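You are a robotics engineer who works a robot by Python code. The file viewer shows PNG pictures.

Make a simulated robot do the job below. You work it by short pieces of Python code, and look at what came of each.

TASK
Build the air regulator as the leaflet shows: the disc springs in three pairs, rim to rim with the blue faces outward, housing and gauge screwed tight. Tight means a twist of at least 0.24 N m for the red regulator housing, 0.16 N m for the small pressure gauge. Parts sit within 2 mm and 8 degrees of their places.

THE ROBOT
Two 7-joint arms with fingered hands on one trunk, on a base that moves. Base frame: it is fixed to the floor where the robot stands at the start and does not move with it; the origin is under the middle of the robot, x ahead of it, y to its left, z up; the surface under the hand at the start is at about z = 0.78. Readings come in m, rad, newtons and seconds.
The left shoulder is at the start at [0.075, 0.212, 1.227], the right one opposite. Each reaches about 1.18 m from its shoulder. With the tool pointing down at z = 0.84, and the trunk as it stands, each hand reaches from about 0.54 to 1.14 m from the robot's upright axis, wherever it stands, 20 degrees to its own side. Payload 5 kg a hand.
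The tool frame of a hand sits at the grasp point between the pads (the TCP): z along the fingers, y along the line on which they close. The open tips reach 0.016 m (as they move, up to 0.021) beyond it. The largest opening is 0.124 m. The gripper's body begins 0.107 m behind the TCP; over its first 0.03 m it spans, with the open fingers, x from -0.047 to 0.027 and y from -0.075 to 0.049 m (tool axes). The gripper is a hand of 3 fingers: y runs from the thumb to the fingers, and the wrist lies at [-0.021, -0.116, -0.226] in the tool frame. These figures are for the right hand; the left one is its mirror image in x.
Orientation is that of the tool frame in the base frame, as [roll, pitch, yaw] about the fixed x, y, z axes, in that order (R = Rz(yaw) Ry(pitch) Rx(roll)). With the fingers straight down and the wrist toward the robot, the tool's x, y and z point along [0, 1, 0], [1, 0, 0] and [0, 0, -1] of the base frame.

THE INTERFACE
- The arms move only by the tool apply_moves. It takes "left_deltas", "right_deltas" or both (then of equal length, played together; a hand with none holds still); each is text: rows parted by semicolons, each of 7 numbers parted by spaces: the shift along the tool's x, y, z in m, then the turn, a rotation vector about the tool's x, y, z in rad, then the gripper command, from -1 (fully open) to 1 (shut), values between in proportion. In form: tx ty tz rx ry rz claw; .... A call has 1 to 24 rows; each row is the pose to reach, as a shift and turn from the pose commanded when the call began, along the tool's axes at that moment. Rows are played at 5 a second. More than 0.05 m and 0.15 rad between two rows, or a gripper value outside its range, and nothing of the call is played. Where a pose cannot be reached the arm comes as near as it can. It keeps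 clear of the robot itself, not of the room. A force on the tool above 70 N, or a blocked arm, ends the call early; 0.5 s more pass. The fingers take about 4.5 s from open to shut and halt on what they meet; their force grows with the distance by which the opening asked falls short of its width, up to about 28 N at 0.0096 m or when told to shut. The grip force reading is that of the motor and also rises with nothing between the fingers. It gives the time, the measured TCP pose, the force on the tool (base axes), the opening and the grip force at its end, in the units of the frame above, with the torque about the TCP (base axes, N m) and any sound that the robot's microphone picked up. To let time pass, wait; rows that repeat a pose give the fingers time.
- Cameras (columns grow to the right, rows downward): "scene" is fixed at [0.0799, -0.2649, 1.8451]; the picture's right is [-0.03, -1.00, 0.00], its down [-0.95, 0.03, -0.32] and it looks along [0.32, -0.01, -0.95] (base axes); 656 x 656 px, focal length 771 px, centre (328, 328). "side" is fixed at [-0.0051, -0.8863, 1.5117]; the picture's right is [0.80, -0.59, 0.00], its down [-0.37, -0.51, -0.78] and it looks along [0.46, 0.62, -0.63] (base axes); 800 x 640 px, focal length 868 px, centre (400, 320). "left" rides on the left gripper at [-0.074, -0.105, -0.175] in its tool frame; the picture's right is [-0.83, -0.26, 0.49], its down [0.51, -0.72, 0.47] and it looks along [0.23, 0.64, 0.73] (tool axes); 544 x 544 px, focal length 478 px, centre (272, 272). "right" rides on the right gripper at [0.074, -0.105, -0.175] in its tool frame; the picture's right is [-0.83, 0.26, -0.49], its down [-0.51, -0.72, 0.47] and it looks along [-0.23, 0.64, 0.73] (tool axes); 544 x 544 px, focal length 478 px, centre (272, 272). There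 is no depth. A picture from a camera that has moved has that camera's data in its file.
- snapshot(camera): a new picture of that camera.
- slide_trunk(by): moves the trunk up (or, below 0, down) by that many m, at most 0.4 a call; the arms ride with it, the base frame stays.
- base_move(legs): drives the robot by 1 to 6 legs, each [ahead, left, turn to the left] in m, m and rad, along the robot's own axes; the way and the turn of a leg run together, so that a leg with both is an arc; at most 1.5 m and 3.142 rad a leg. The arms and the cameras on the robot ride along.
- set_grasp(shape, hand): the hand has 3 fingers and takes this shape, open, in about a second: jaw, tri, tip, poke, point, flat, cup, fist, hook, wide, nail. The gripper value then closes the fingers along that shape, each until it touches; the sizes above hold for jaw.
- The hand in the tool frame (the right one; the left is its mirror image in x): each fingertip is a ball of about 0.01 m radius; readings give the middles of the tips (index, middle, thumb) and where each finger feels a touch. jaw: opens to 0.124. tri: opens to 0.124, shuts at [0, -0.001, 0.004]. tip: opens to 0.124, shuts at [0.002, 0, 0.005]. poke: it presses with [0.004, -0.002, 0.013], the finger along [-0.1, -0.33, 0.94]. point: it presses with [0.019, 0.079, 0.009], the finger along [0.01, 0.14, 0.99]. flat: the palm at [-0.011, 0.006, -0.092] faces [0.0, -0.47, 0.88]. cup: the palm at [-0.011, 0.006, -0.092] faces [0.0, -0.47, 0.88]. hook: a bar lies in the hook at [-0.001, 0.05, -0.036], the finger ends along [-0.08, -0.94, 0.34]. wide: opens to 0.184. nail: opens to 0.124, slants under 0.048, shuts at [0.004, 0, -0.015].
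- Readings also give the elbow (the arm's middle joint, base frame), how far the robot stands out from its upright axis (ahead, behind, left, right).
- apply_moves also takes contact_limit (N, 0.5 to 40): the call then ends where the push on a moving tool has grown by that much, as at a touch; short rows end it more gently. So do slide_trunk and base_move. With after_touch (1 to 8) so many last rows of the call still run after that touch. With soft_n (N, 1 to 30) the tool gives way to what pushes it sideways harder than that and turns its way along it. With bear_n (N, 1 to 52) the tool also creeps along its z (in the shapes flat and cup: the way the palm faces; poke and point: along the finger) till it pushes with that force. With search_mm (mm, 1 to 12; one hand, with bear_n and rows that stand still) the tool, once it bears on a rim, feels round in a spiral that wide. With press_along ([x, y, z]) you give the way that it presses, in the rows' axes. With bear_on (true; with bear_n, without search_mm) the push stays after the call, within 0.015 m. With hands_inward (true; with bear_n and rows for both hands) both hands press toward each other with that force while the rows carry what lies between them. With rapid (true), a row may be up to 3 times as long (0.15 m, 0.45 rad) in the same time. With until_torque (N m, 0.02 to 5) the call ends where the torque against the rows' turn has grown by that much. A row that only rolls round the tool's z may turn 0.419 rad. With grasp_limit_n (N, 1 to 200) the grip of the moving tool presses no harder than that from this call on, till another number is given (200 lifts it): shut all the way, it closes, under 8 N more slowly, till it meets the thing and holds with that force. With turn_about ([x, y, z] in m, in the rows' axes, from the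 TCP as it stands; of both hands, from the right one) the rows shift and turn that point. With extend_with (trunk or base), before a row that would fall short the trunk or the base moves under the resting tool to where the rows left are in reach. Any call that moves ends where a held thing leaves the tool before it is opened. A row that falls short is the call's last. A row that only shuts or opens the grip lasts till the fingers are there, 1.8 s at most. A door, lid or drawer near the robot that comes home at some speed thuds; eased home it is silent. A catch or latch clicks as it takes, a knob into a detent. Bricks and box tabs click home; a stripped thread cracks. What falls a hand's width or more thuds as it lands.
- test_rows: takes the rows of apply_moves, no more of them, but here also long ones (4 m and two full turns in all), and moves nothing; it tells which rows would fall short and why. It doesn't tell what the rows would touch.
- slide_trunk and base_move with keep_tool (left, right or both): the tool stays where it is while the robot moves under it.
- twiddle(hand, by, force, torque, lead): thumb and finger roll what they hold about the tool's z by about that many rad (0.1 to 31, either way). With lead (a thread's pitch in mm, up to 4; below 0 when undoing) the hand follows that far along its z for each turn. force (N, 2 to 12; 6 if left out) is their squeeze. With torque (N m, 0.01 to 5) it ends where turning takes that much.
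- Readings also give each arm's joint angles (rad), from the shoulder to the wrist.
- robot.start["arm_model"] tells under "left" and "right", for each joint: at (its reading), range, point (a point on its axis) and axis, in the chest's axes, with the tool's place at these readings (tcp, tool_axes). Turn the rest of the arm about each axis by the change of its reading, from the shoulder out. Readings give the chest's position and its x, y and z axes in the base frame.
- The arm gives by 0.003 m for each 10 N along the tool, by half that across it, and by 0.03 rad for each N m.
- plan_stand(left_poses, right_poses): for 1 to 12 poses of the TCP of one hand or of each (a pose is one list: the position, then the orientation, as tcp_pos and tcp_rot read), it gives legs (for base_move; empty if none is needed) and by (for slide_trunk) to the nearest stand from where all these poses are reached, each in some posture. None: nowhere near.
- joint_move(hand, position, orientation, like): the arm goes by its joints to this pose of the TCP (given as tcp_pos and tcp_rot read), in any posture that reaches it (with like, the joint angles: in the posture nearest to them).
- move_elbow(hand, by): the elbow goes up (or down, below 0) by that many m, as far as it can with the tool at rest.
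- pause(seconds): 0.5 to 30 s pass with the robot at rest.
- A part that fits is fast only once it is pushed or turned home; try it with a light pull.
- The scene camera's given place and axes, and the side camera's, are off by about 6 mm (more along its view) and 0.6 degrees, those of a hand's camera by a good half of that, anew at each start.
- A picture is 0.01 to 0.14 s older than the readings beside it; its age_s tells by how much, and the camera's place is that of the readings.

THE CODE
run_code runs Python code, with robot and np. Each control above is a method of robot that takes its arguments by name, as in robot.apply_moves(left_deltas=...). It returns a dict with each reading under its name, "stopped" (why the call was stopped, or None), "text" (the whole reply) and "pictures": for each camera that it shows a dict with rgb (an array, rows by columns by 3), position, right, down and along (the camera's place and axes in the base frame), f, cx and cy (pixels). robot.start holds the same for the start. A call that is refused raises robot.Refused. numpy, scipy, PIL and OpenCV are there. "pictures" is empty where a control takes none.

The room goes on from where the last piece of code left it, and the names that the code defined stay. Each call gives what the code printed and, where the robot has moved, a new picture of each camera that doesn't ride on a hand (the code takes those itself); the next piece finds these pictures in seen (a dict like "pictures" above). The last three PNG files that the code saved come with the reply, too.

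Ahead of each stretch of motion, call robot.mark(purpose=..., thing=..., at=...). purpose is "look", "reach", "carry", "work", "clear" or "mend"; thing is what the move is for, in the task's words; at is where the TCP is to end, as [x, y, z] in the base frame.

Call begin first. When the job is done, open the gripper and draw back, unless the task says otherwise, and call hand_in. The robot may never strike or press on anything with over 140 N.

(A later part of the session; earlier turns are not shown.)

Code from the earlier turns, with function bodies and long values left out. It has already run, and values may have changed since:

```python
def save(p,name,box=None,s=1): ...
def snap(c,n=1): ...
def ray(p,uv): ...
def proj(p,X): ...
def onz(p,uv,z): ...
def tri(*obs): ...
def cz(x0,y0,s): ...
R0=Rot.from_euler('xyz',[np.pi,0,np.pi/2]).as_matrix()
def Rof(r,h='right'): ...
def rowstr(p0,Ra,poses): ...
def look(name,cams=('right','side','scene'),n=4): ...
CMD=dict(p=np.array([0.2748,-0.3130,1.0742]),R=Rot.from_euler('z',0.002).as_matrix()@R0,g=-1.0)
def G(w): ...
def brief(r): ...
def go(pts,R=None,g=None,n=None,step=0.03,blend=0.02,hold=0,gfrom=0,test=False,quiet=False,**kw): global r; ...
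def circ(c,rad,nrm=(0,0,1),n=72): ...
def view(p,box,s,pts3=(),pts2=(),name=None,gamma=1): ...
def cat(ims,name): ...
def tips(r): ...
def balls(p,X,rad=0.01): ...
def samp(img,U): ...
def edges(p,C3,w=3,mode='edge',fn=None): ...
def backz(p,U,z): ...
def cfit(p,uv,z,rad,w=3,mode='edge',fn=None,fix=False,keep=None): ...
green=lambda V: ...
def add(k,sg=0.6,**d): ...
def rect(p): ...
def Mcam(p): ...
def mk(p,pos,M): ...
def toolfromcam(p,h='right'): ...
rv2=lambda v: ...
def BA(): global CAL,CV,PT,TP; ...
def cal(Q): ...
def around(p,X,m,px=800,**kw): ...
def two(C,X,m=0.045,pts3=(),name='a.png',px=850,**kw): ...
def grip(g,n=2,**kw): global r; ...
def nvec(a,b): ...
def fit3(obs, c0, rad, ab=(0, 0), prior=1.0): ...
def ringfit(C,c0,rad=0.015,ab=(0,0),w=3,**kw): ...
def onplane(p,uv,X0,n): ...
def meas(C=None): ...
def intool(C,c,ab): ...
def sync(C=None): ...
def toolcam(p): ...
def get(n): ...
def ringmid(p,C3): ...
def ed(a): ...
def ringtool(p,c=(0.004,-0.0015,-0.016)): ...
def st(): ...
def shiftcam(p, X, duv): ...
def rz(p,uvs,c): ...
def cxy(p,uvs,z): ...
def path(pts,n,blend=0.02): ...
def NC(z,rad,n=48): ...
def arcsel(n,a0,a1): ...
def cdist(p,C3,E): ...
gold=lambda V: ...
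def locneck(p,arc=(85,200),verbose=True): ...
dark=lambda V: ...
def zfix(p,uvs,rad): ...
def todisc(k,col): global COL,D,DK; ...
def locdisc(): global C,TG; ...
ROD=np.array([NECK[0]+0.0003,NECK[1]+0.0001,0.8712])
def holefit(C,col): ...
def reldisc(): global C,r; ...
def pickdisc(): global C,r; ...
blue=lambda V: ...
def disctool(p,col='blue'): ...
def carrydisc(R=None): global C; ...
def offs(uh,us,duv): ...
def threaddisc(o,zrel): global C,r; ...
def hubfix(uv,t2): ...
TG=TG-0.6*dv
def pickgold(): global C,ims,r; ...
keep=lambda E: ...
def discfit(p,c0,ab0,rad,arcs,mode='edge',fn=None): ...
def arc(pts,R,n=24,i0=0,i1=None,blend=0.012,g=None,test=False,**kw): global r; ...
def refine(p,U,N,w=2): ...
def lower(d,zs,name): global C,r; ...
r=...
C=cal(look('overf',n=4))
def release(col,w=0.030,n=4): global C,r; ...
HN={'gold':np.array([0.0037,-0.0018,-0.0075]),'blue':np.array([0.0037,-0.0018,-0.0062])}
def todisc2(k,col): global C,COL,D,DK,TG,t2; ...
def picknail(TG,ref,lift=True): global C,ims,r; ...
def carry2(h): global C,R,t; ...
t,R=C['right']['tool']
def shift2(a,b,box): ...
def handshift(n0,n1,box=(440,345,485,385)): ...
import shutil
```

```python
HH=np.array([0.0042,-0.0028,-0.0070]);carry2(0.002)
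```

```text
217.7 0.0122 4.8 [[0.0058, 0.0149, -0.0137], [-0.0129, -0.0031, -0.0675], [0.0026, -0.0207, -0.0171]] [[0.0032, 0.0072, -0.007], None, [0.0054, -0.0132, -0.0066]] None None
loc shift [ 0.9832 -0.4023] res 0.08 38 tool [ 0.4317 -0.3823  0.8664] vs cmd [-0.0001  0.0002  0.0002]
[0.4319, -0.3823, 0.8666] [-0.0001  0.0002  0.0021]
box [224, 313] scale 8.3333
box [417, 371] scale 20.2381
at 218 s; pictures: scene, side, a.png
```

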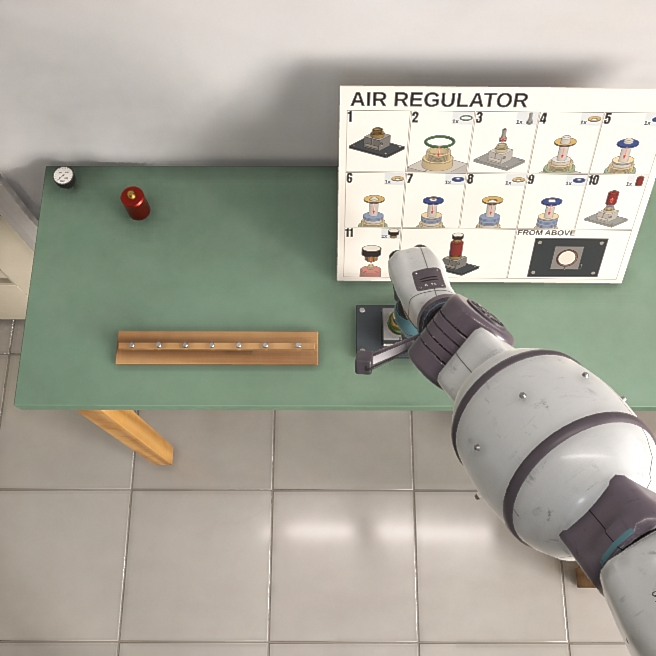

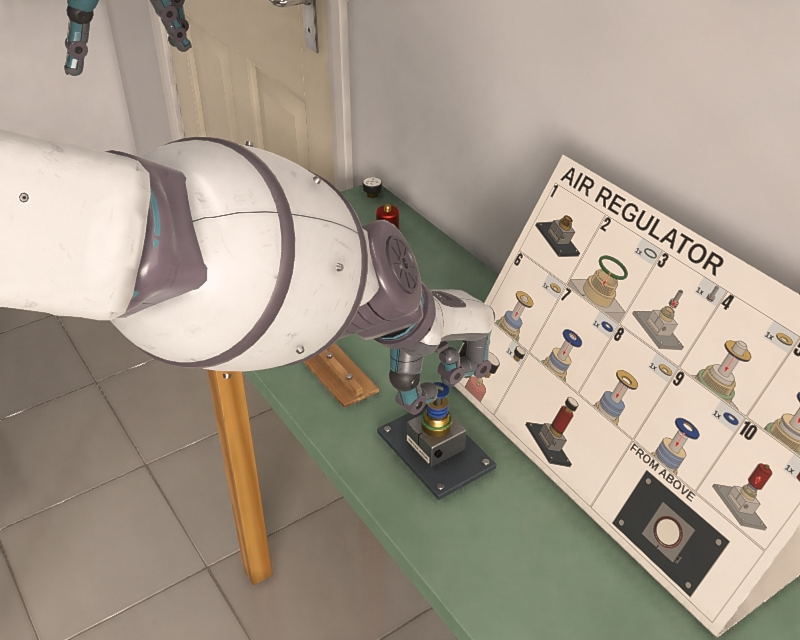

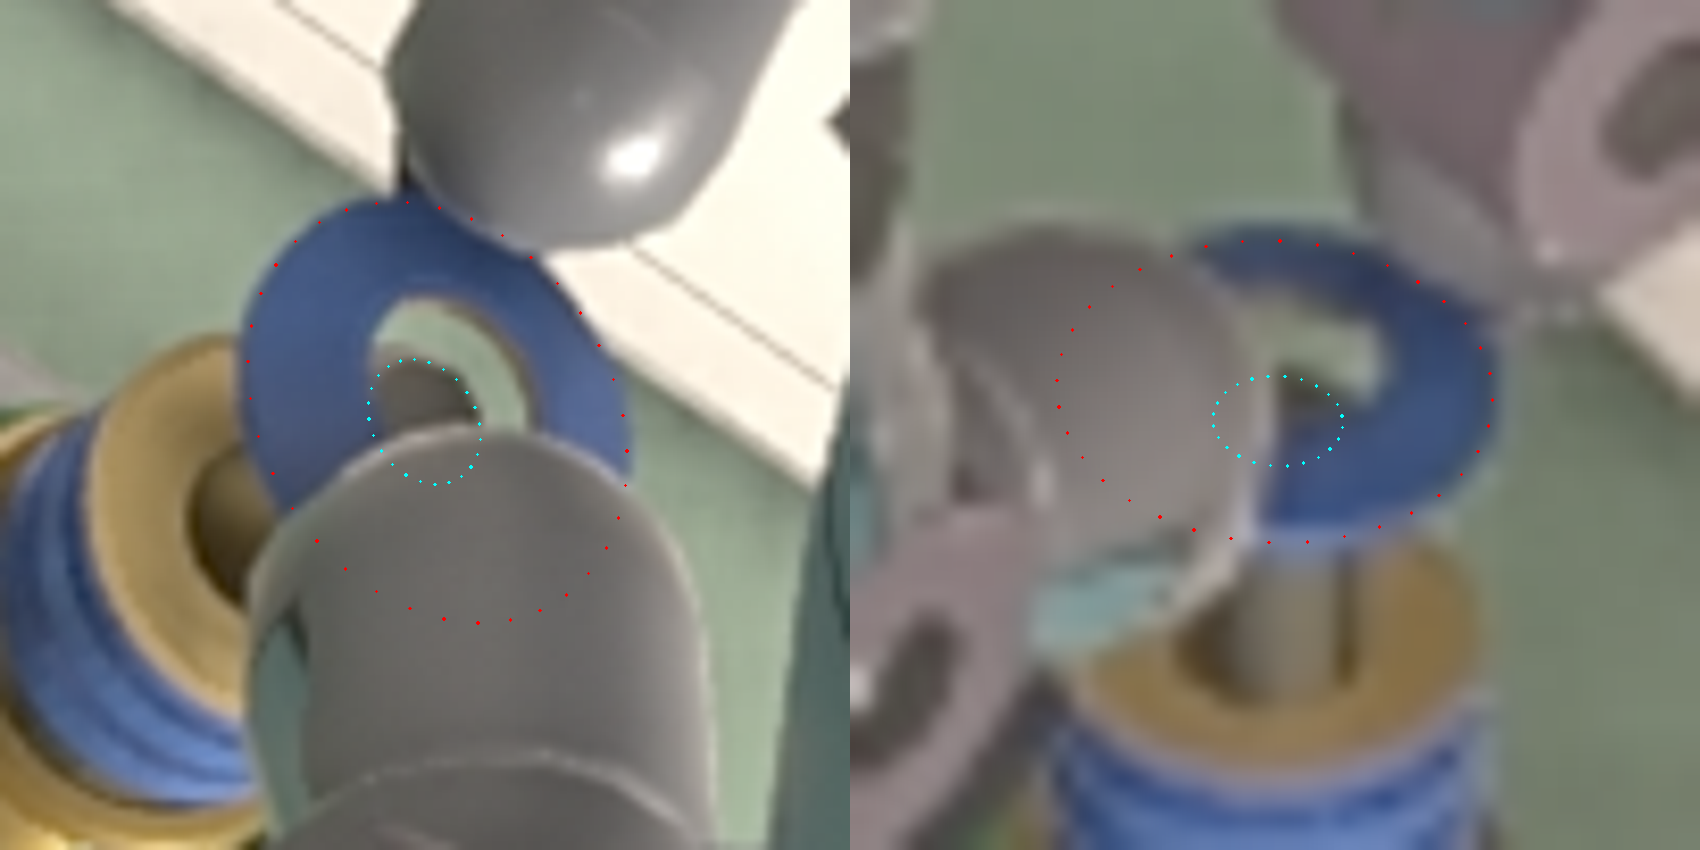

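```python
ra=cz(224,313,8.3333);sa=cz(417-850/20.2381,371,20.2381)
Eh=np.array([ra(*u) for u in[(238,370),(250,290),(295,228),(360,201),(560,280),(603,345),(628,420),(630,470),(247,440),(272,505)]])
Es=np.array([sa(*u) for u in[(1195,245),(1280,226),(1360,230),(1475,305),(1499,385),(1484,460),(1425,522),(1345,550),(1270,555)]])
c,ab,e=fit3([(C['right'],Eh),(C['side'],Es)],t+R@HH,0.0118);print(c-ROD,np.degrees(ab),e)
Hh=np.array([ra(*u) for u in[(366,375),(372,333),(397,303),(435,296),(485,318),(522,360),(542,415),(383,432)]])
Hs=np.array([sa(*u) for u in[(1235,288),(1290,286),(1350,305),(1386,355),(1370,405),(1320,424),(1285,426)]])
c2,ab2,e2=fit3([(C['right'],Hh),(C['side'],Hs)],c+[0,0,0.002],0.0052,ab,prior=0.01);print(c2-ROD,np.degrees(ab2),e2)
o=(c+c2)/2-ROD
if np.abs(o[:2]).max()<0.0015: lower(-o[:2]+[-0.0002,0],[0.0002,0.001,0.0022,0.0035,0.0047,0.0058],'tipd0')
```

```text
[-0.0001  0.0003  0.0018] [-2.066  -0.5857] 0.15139098694085107
[-0.0001  0.0006  0.004 ] [-1.8683 -0.6397] 0.2644775197117603
219.3 0.0123 5.1 [[0.0058, 0.0149, -0.0137], [-0.0129, -0.0031, -0.0675], [0.0026, -0.0207, -0.0171]] [[0.004, 0.0074, -0.0076], None, [0.006, -0.0132, -0.0063]] None None
[-1.3, 0.0, 0.5] [0.4316, -0.3829, 0.8623] [ 0.4317 -0.3829  0.8605]
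loc shift [ 2.4597 -0.9377] res 0.08 38 tool [ 0.4315 -0.3827  0.861 ] vs cmd [-0.0002  0.0003  0.0006]
box [225, 311] scale 8.3333
box [417, 374] scale 20.2381
at 219 s; pictures: scene, side, c.png
```

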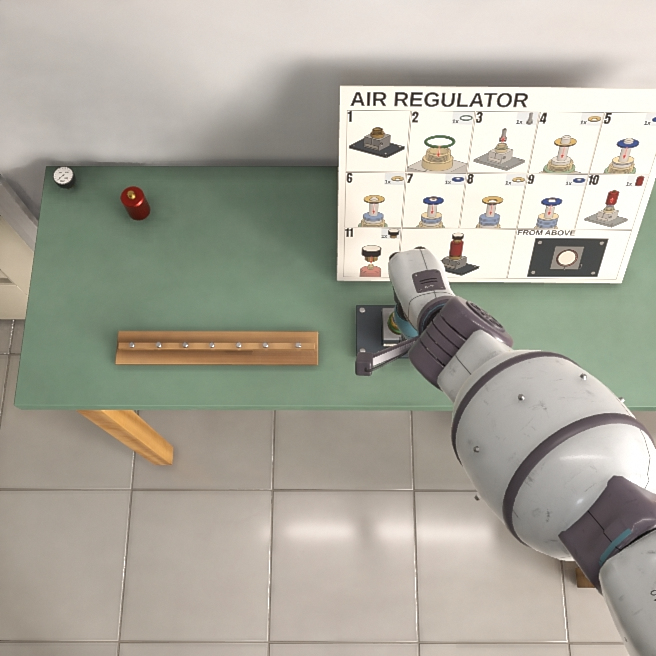

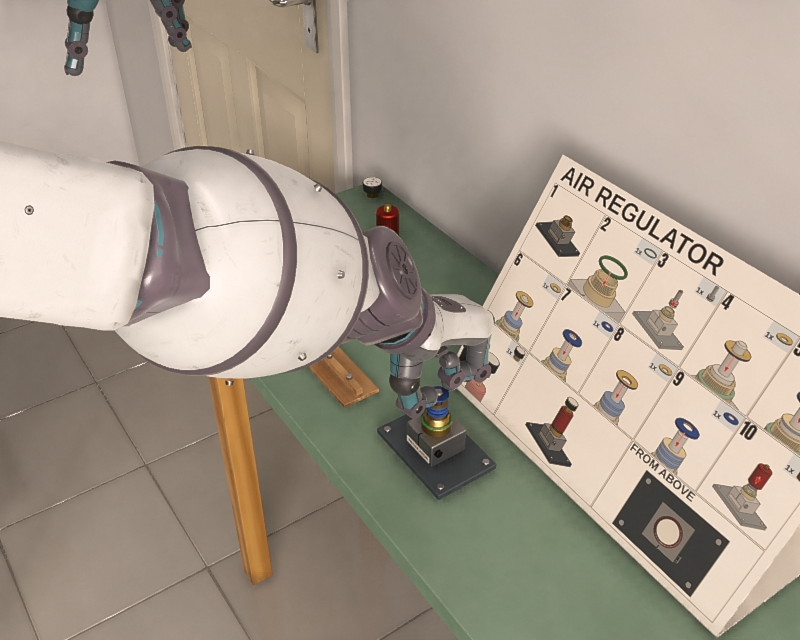

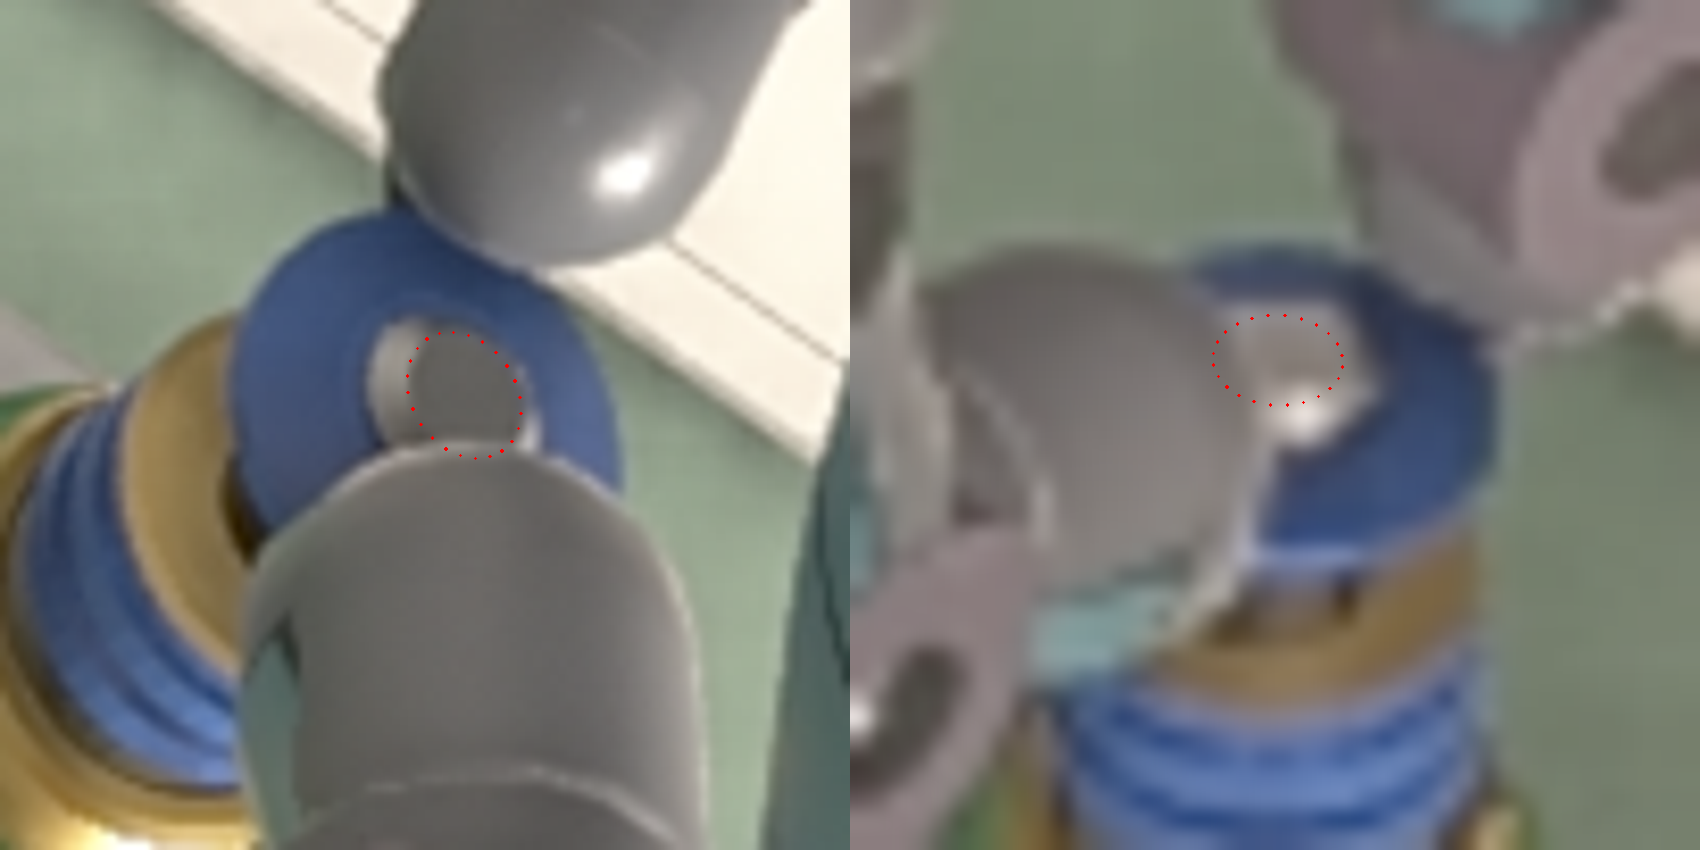

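```python
lower([-0.0002,0],[0.0006,0.0018,0.0035,0.0052,0.0065],'ond0')
if not r['stopped']: release('blue',0.045,6)
C.update(cal({c:snap(c,8) for c in('scene','side')}))
H=PT['housetip'];Gg=PT['gauge']
cat([around(C['scene'],H-[0,0,0.025],0.045,500),around(C['side'],H-[0,0,0.025],0.045,500),around(C['scene'],Gg-[0,0,0.01],0.035,500),around(C['side'],Gg-[0,0,0.01],0.035,500)],'b.png')
```

```text
220.6 0.0123 4.6 [[0.0058, 0.0149, -0.0137], [-0.0129, -0.0031, -0.0675], [0.0026, -0.0207, -0.0171]] [[0.0037, 0.0088, -0.0074], None, [0.0051, -0.0131, -0.0073]] None None
[-0.2, -0.4, 0.4] [0.4321, -0.3838, 0.8536] [ 0.4315 -0.3829  0.854 ]
loc shift [0.2005 1.5109] res 0.01 37 tool [ 0.4313 -0.3826  0.8557] vs cmd [-0.0002  0.0003  0.0017]
box [231, 305] scale 8.1731
box [417, 374] scale 20.2381
222.3 0.0444 0.1 [[0.0038, 0.0317, -0.0152], [-0.0133, -0.004, -0.057], [0.0023, -0.0331, -0.0156]] None [0.02, 0.28, 0.17] None
loc shift [0.3253 1.5303] res 0.01 38 tool [ 0.4313 -0.3825  0.8558] vs cmd [-0.0001  0.0004  0.0018]
box [202, 298] scale 6.25
box [410, 374] scale 15.1786
box [105, 172] scale 8.3333
box [357, 190] scale 8.3333
box [43, 156] scale 10.8696
box [351, 165] scale 11.3636
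at 222 s; pictures: scene, side, c.png, a.png, b.png
```

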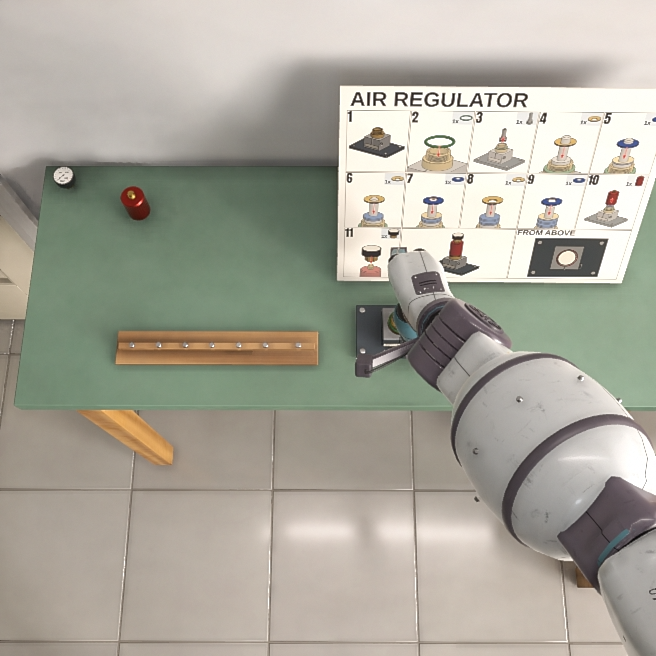

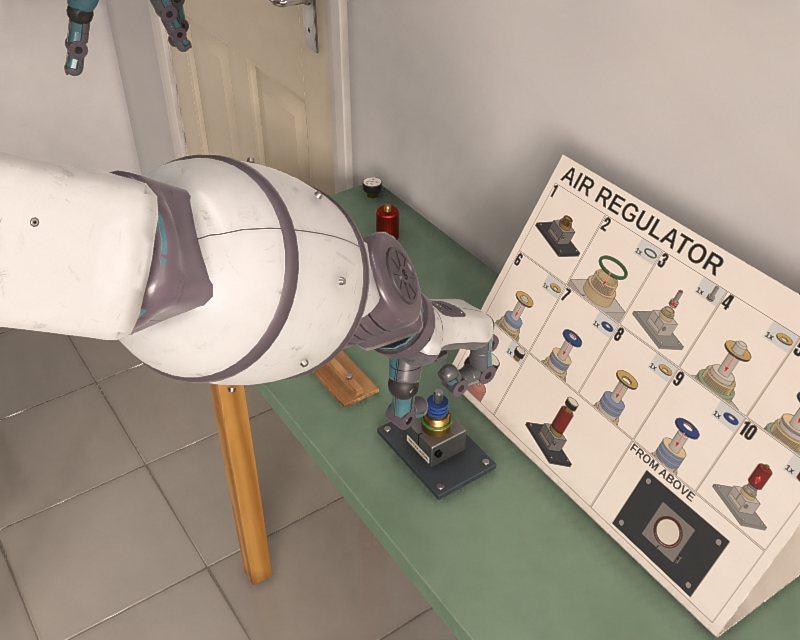

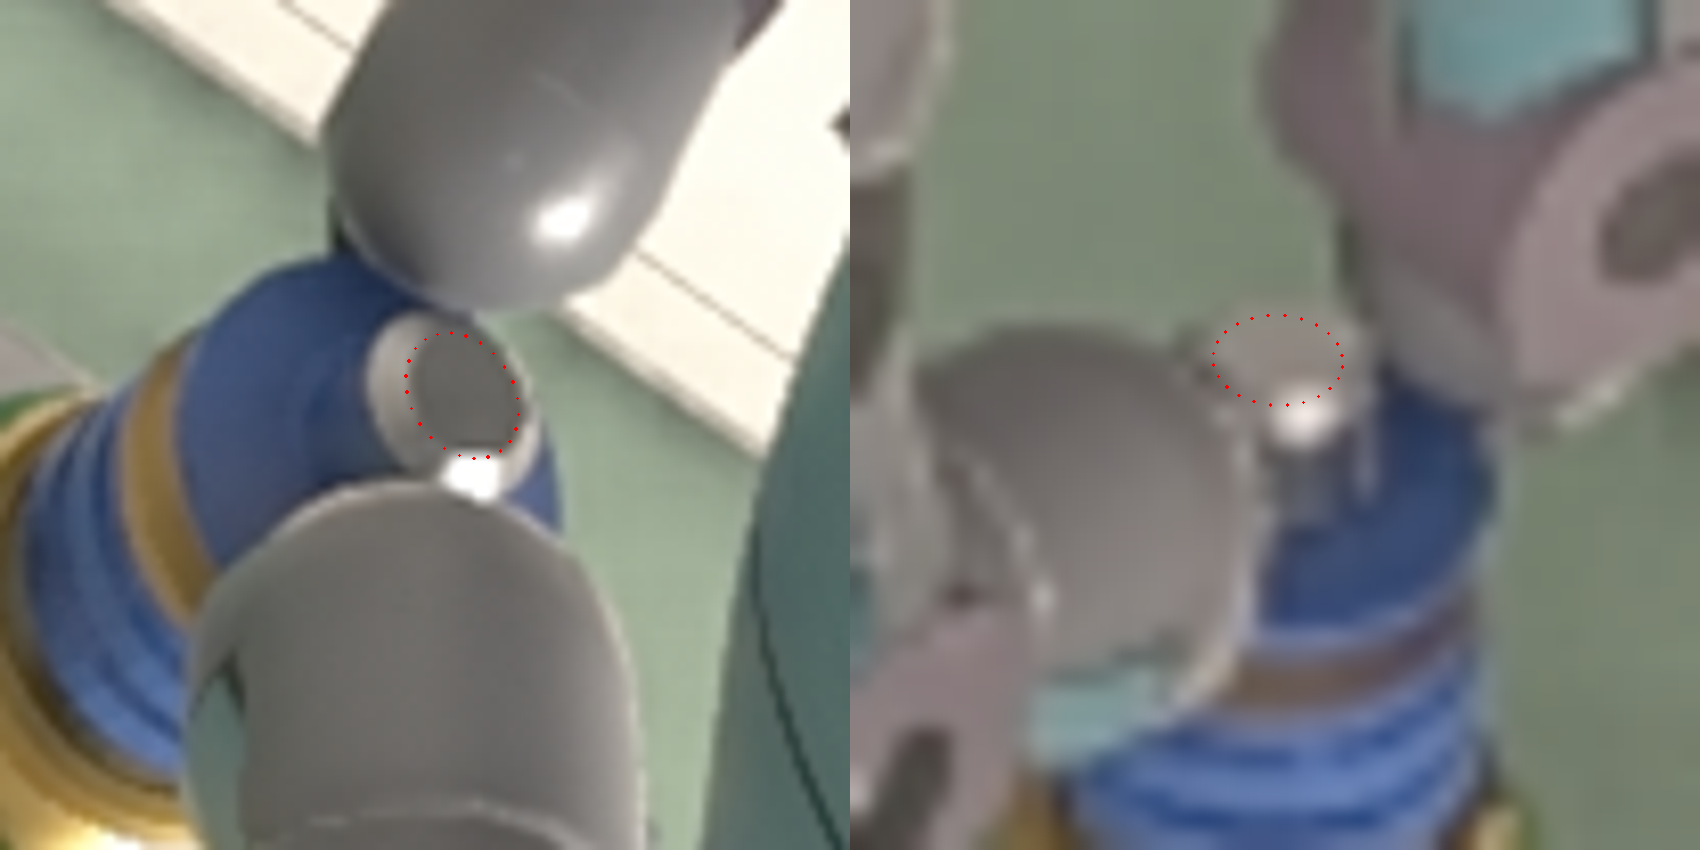

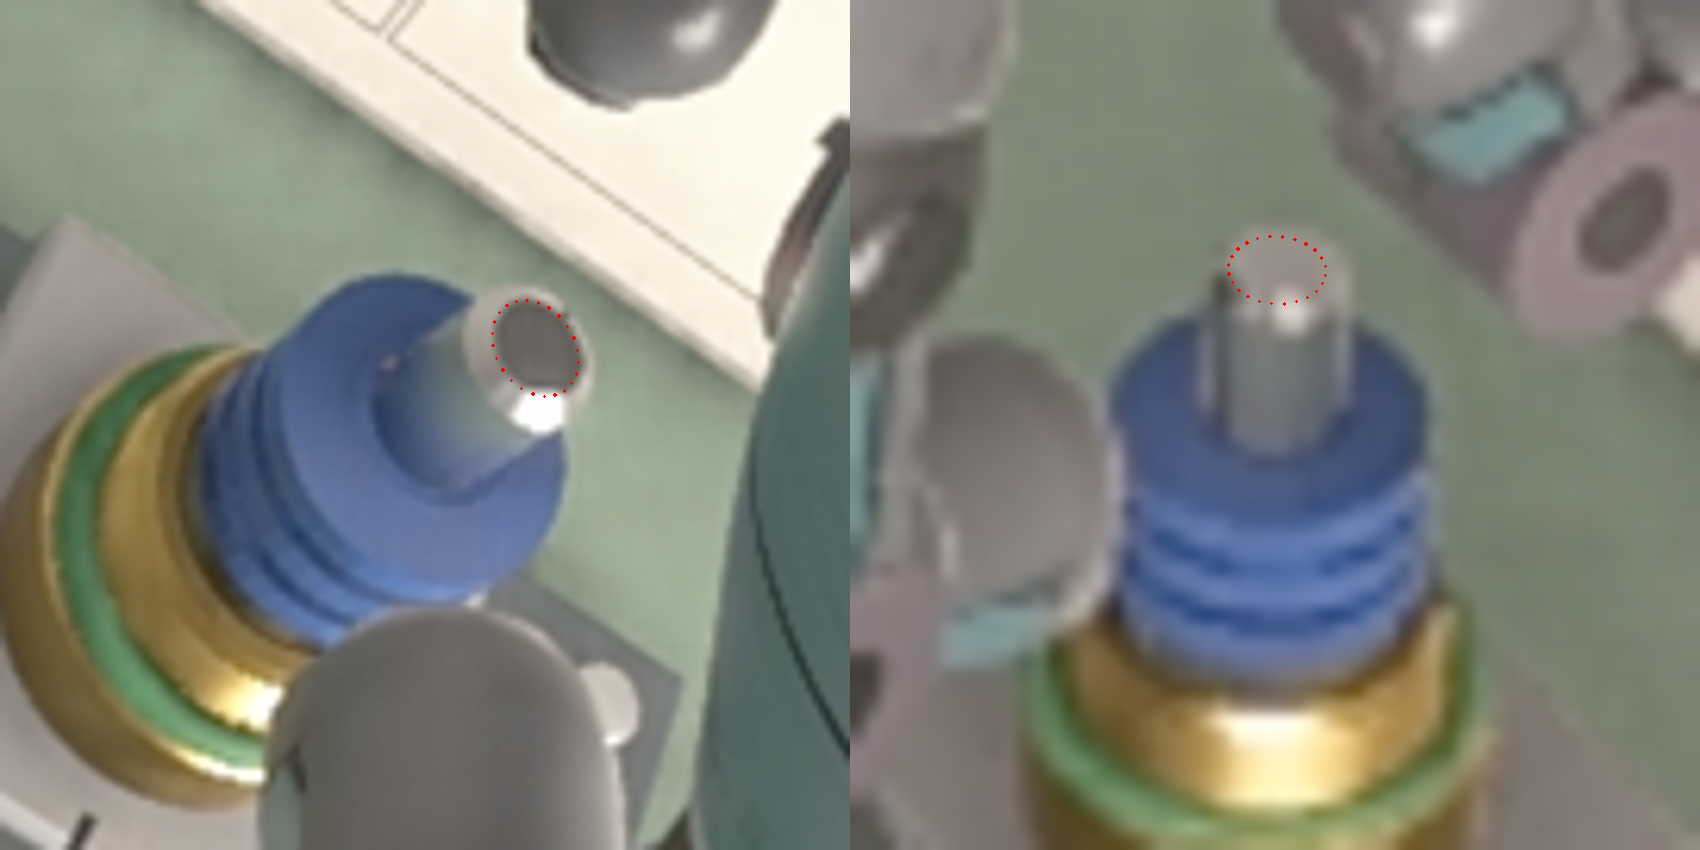

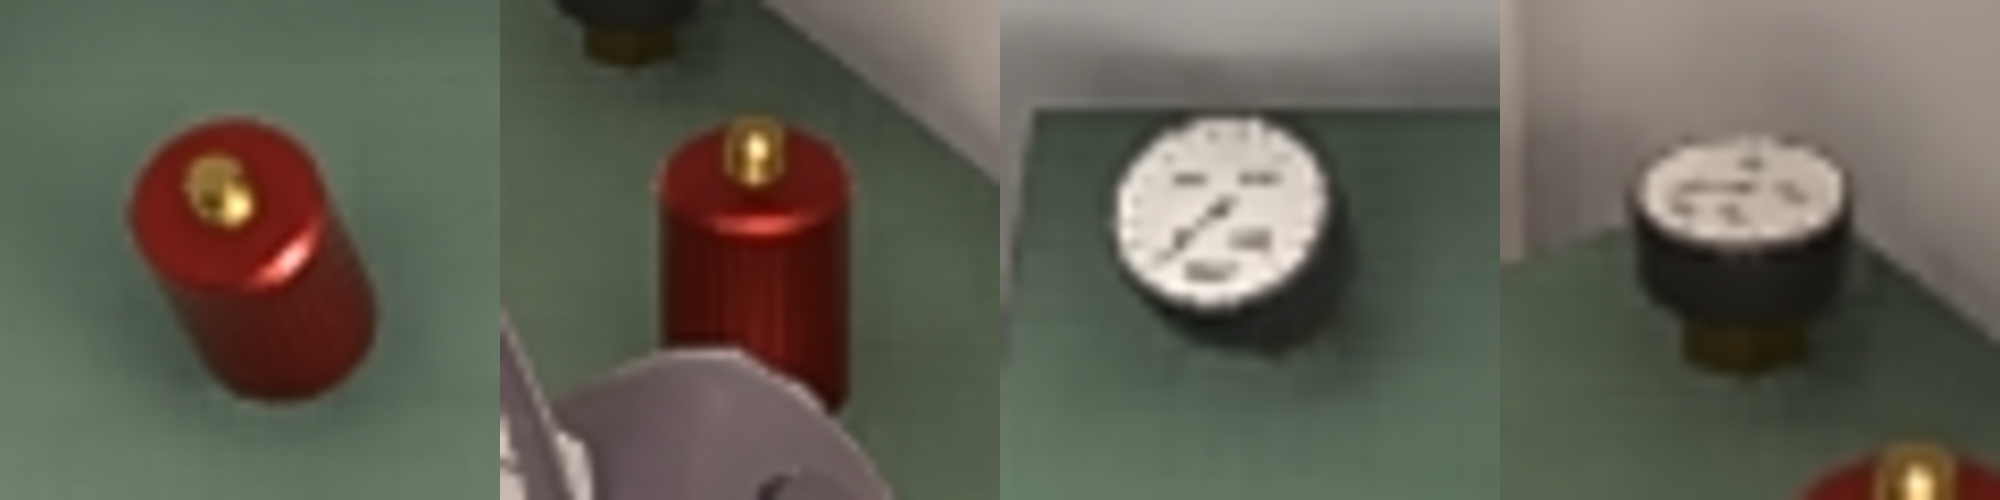

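```python
s1=cz(105,172,8.3333);s2=cz(357-60,190,8.3333);s3=cz(43-92,156,10.8696);s4=cz(351-132,165,11.3636)
HT,e=tri((C['scene'],s1(228,205)),(C['side'],s2(756,180)));print('housing top',HT,e)
print('stud',tri((C['scene'],s1(213,180)),(C['side'],s2(756,133))))
print('bottom',onz(C['scene'],s1(281,318),0.780))
GT,e=tri((C['scene'],s3(1222,212)),(C['side'],s4(1742,192)));print('gauge top',GT,e)
Q=get('atd0')['pics']
cat([view(Q['scene'],(335,190,640,285),5.5)],'a.png');view(Q['side'],(440,330,800,630),3.5,name='b.png')
RT=R0.copy()
T=np.array([HT[0],HT[1],0.813])-RT@[0.002,0,0.005]
print(robot.test_rows(right_deltas=rowstr(CMD['p'],CMD['R'],[(CMD['p']+[0,0,0.045],CMD['R'],0.),(T+[0,0,0.06],RT,0.),(T,RT,0.),(T+[0,0,0.06],RT,0.),(GT+[0,0,0.05],RT,0),(GT,RT,0)]))['text'])
```

```text
housing top [0.6398 0.0041 0.824 ] [array([-0.,  0.]), array([ 0., -0.])]
stud (array([0.6399, 0.0044, 0.8335]), [array([ 0. , -0.1]), array([-0.1,  0. ])])
bottom [0.6403 0.005  0.78  ]
gauge top [0.6903 0.1158 0.8048] [array([-0. ,  0.1]), array([ 0., -0.])]
right hand would fall short: row 5, 6 (row 5: joint 1, 2 at its end (1 is at the shoulder); short by 0.075 m and 0.0 rad; another posture of the arm reaches the last pose; with extend_with the robot looks for a place from which the rows are in reach)
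right fingertips at the last pose, as now bent (base frame): [[0.72, 0.121, 0.821], [0.684, 0.104, 0.863], [0.655, 0.12, 0.822]]
at 222 s; pictures: scene, side, a.png, b.png
```

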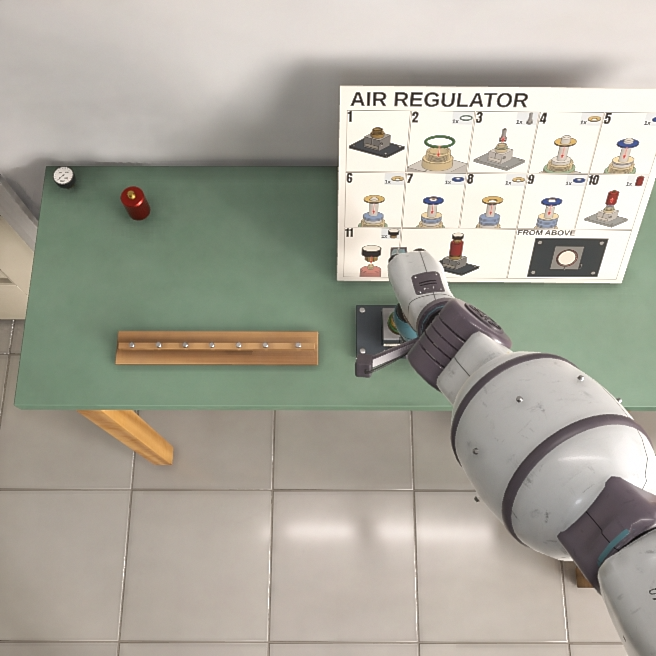

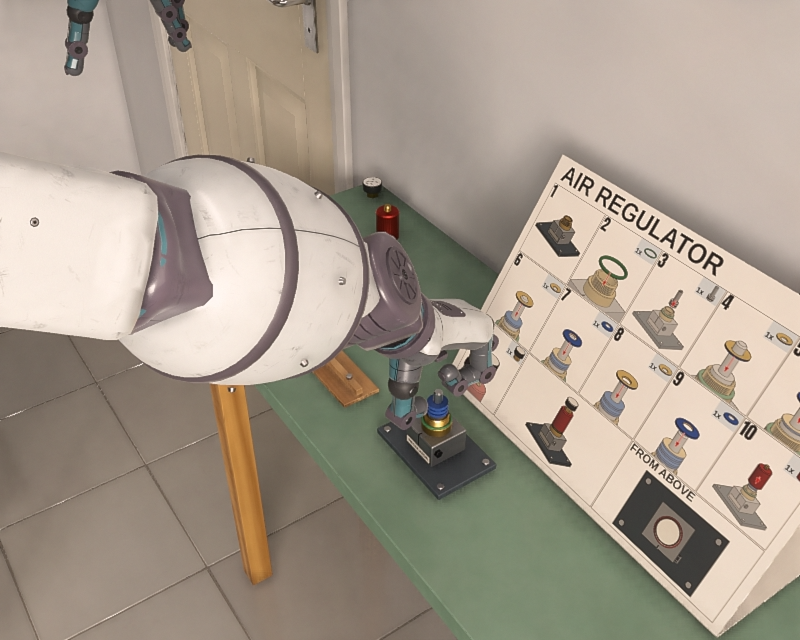

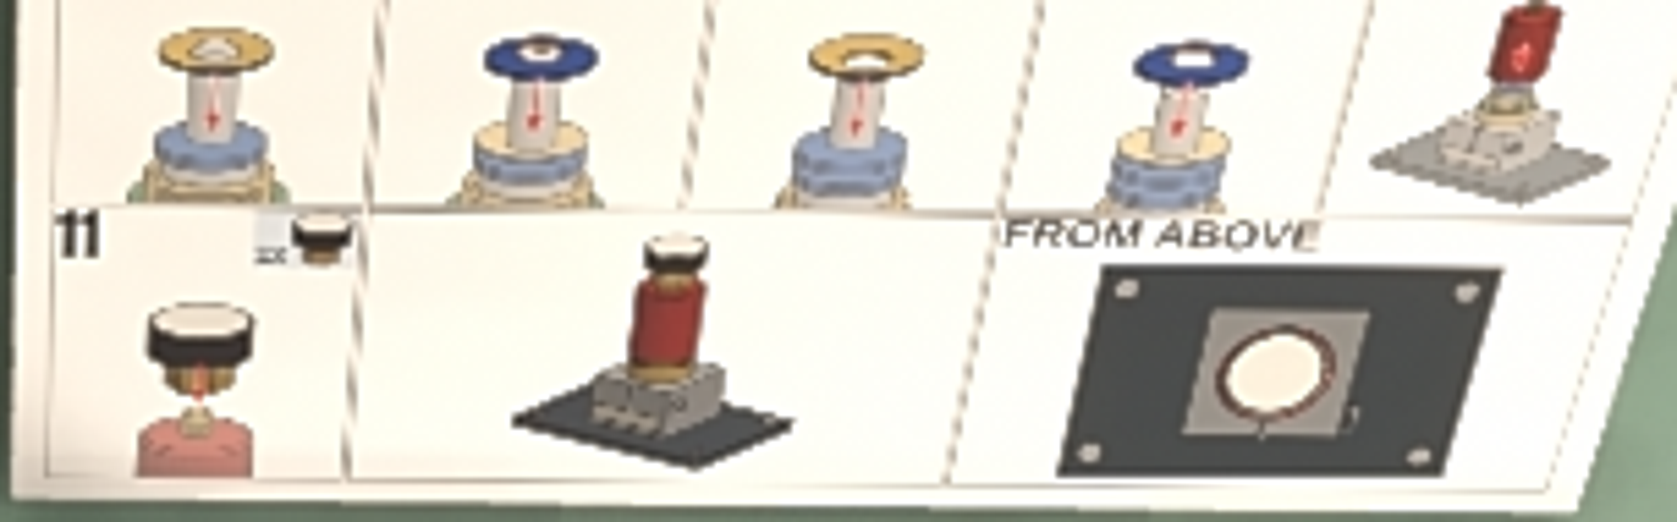

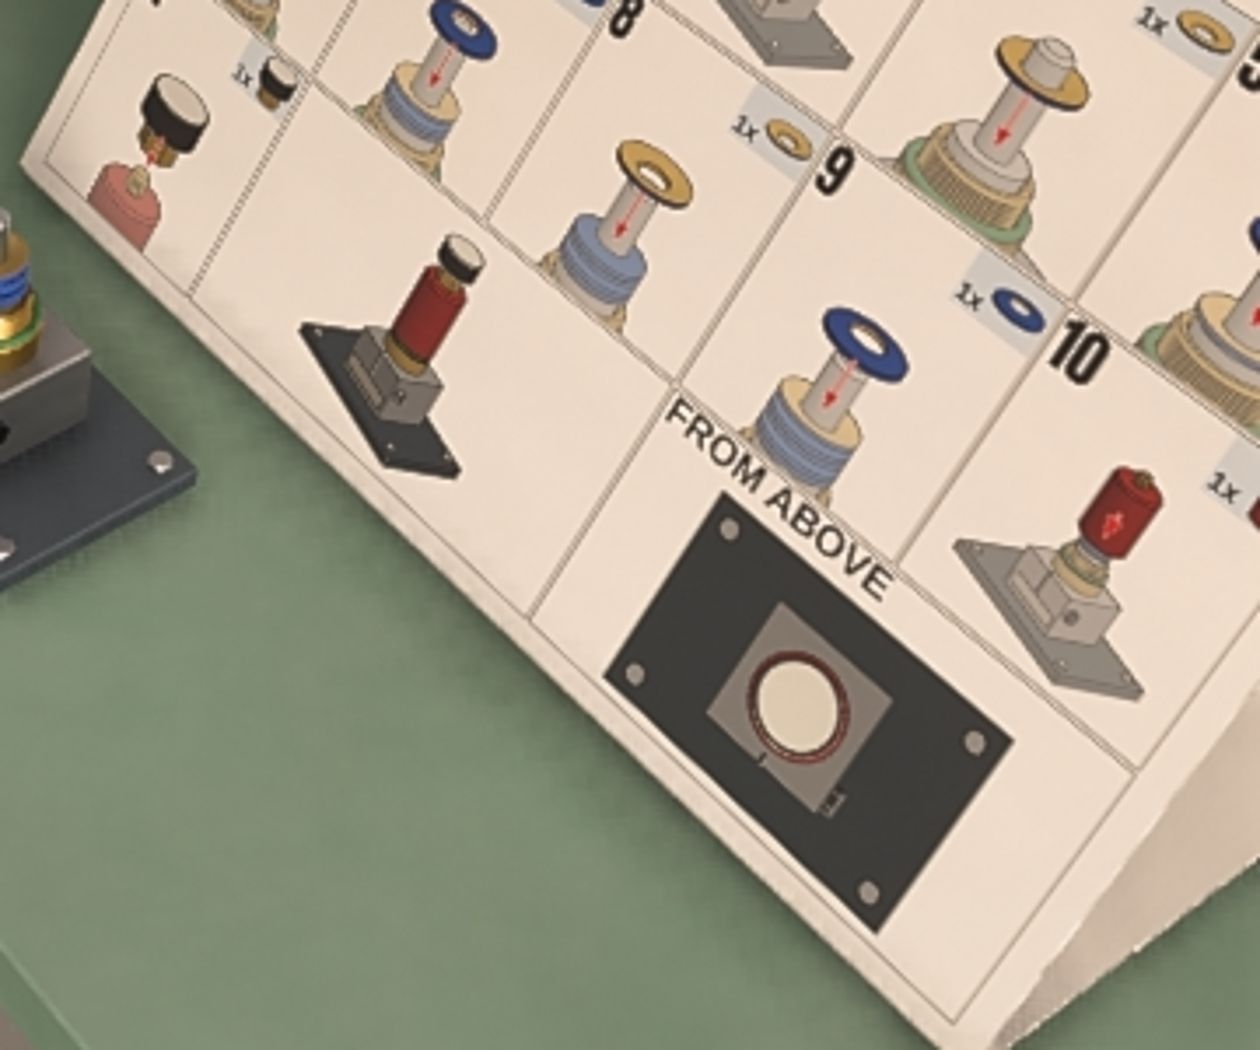

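```python
RT=rv2([0,0,np.radians(18)])@R0
HG=np.array([0.002,-0.001,0.005])
T=np.array([HT[0],HT[1],0.812])-RT@HG
robot.mark(purpose='reach',thing='red regulator housing',at=T.tolist())
r=robot.set_grasp(shape='tip',hand='right');st();CMD['g']=-1
CMD['p']=CMD['p']+[0,0.0002,0.0007]
p=CMD['p'];pts=[[p[0],p[1],0.905],[p[0]+0.005,p[1]+0.11,0.915],T+[-0.03,-0.03,0.085],T+[0,0,0.055],T+[0,0,0.035]]
arc(pts,RT,n=20,i0=2,i1=18,g=G(0.058),blend=0.025,test=True)
```

```text
223.2 0.1166 0.0 [[0.002, 0.0688, 0.0044], [-0.0133, -0.004, -0.057], [0.0025, -0.0698, 0.0034]] None None None
[[ 0.4315 -0.3827  0.8608  0.    ]
 [ 0.4315 -0.3826  0.879   0.    ]
 [ 0.4318 -0.3761  0.902   0.0111]
 [ 0.433  -0.3492  0.908   0.0243]
 [ 0.4344 -0.3189  0.9108  0.0393]
 [ 0.4361 -0.2886  0.9135  0.0559]
 [ 0.4454 -0.2609  0.9143  0.0738]
 [ 0.4627 -0.2359  0.9131  0.0926]
 [ 0.4804 -0.2111  0.9117  0.1119]
 [ 0.4981 -0.1863  0.9104  0.1316]
 [ 0.5159 -0.1614  0.9091  0.1513]
 [ 0.5336 -0.1366  0.9078  0.1707]
 [ 0.5513 -0.1118  0.9065  0.1895]
 [ 0.569  -0.0869  0.9052  0.2073]
 [ 0.5867 -0.0621  0.9038  0.2239]
 [ 0.6044 -0.0375  0.9019  0.239 ]
 [ 0.6221 -0.0169  0.8911  0.2522]
 [ 0.6371 -0.0018  0.8732  0.2633]
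 [ 0.641   0.0021  0.8578  0.2633]
 [ 0.6414  0.0025  0.852   0.2633]]
every row is in reach
right fingertips at the last pose, as now bent (base frame): [[0.706, 0.025, 0.849], [0.64, -0.01, 0.91], [0.57, -0.02, 0.85]]
at 223 s; pictures: scene, side
```

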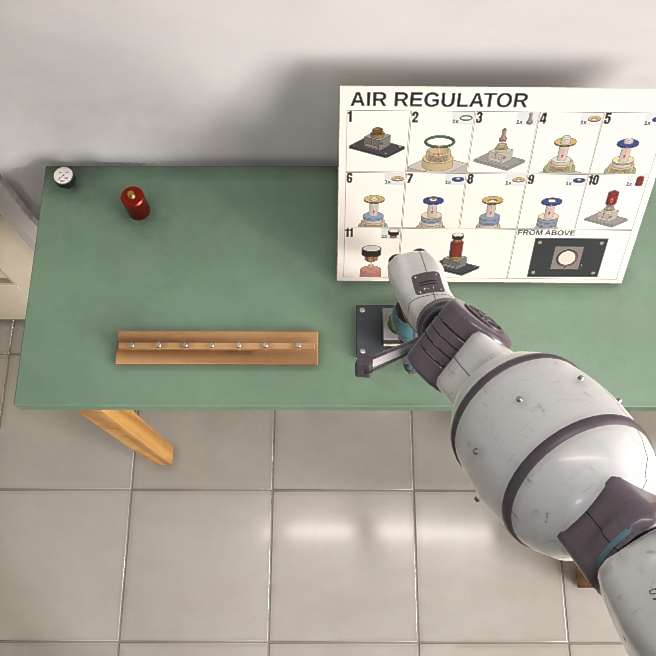

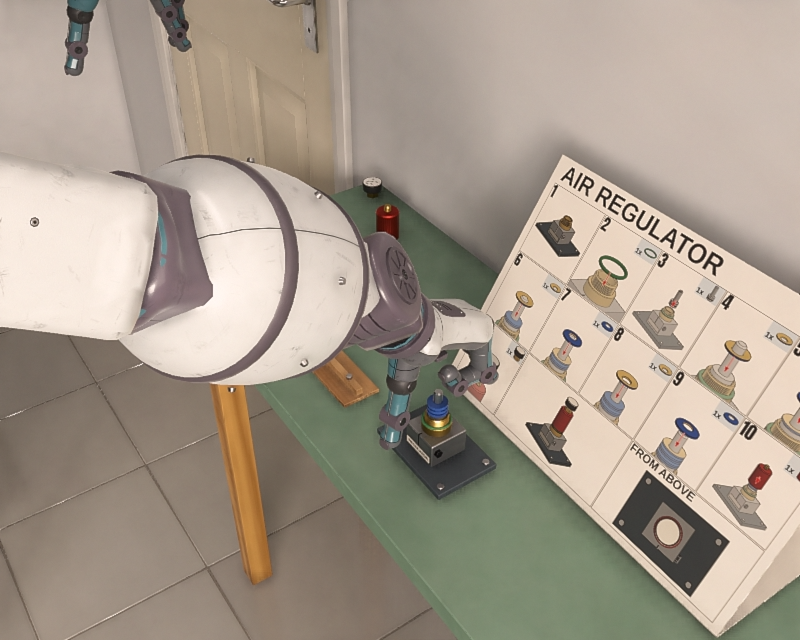

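```python
pts[-1]=T+[0,0,0.012];pts[-2]=T+[0,0,0.05]
arc(pts,RT,n=21,i0=2,i1=18,g=G(0.058),blend=0.025)
C=cal(look('ath',n=4));t,R=C['right']['tool'];print(t,r['right_tcp_pos'],CMD['p'],r['right_tcp_rot'],r['right_joint angles'])
two(C,HT-[0,0,0.015],m=0.06,pts3=[circ(HT,0.017,n=36),circ([HT[0],HT[1],0.78],0.0175,n=36),tips(r)],gamma=0.7,name='c.png');view(C['right'],(0,0,544,544),1.6,name='a.png')
```

```text
228.0 0.0584 0.0 [[0.0008, 0.0382, 0.0042], [-0.0133, -0.004, -0.057], [-0.0004, -0.0398, 0.0028]] None None None
[0.641  0.0023 0.8291] [0.64, 0.0025, 0.83] [0.6414 0.0025 0.829 ] [3.136, 0.005, 1.886] [-0.881, 2.562, 0.878, 1.513, 1.161, -0.508, 0.981]
box [127, 253] scale 3.373
box [348, 180] scale 10.625
at 228 s; pictures: scene, side, c.png, a.png
```

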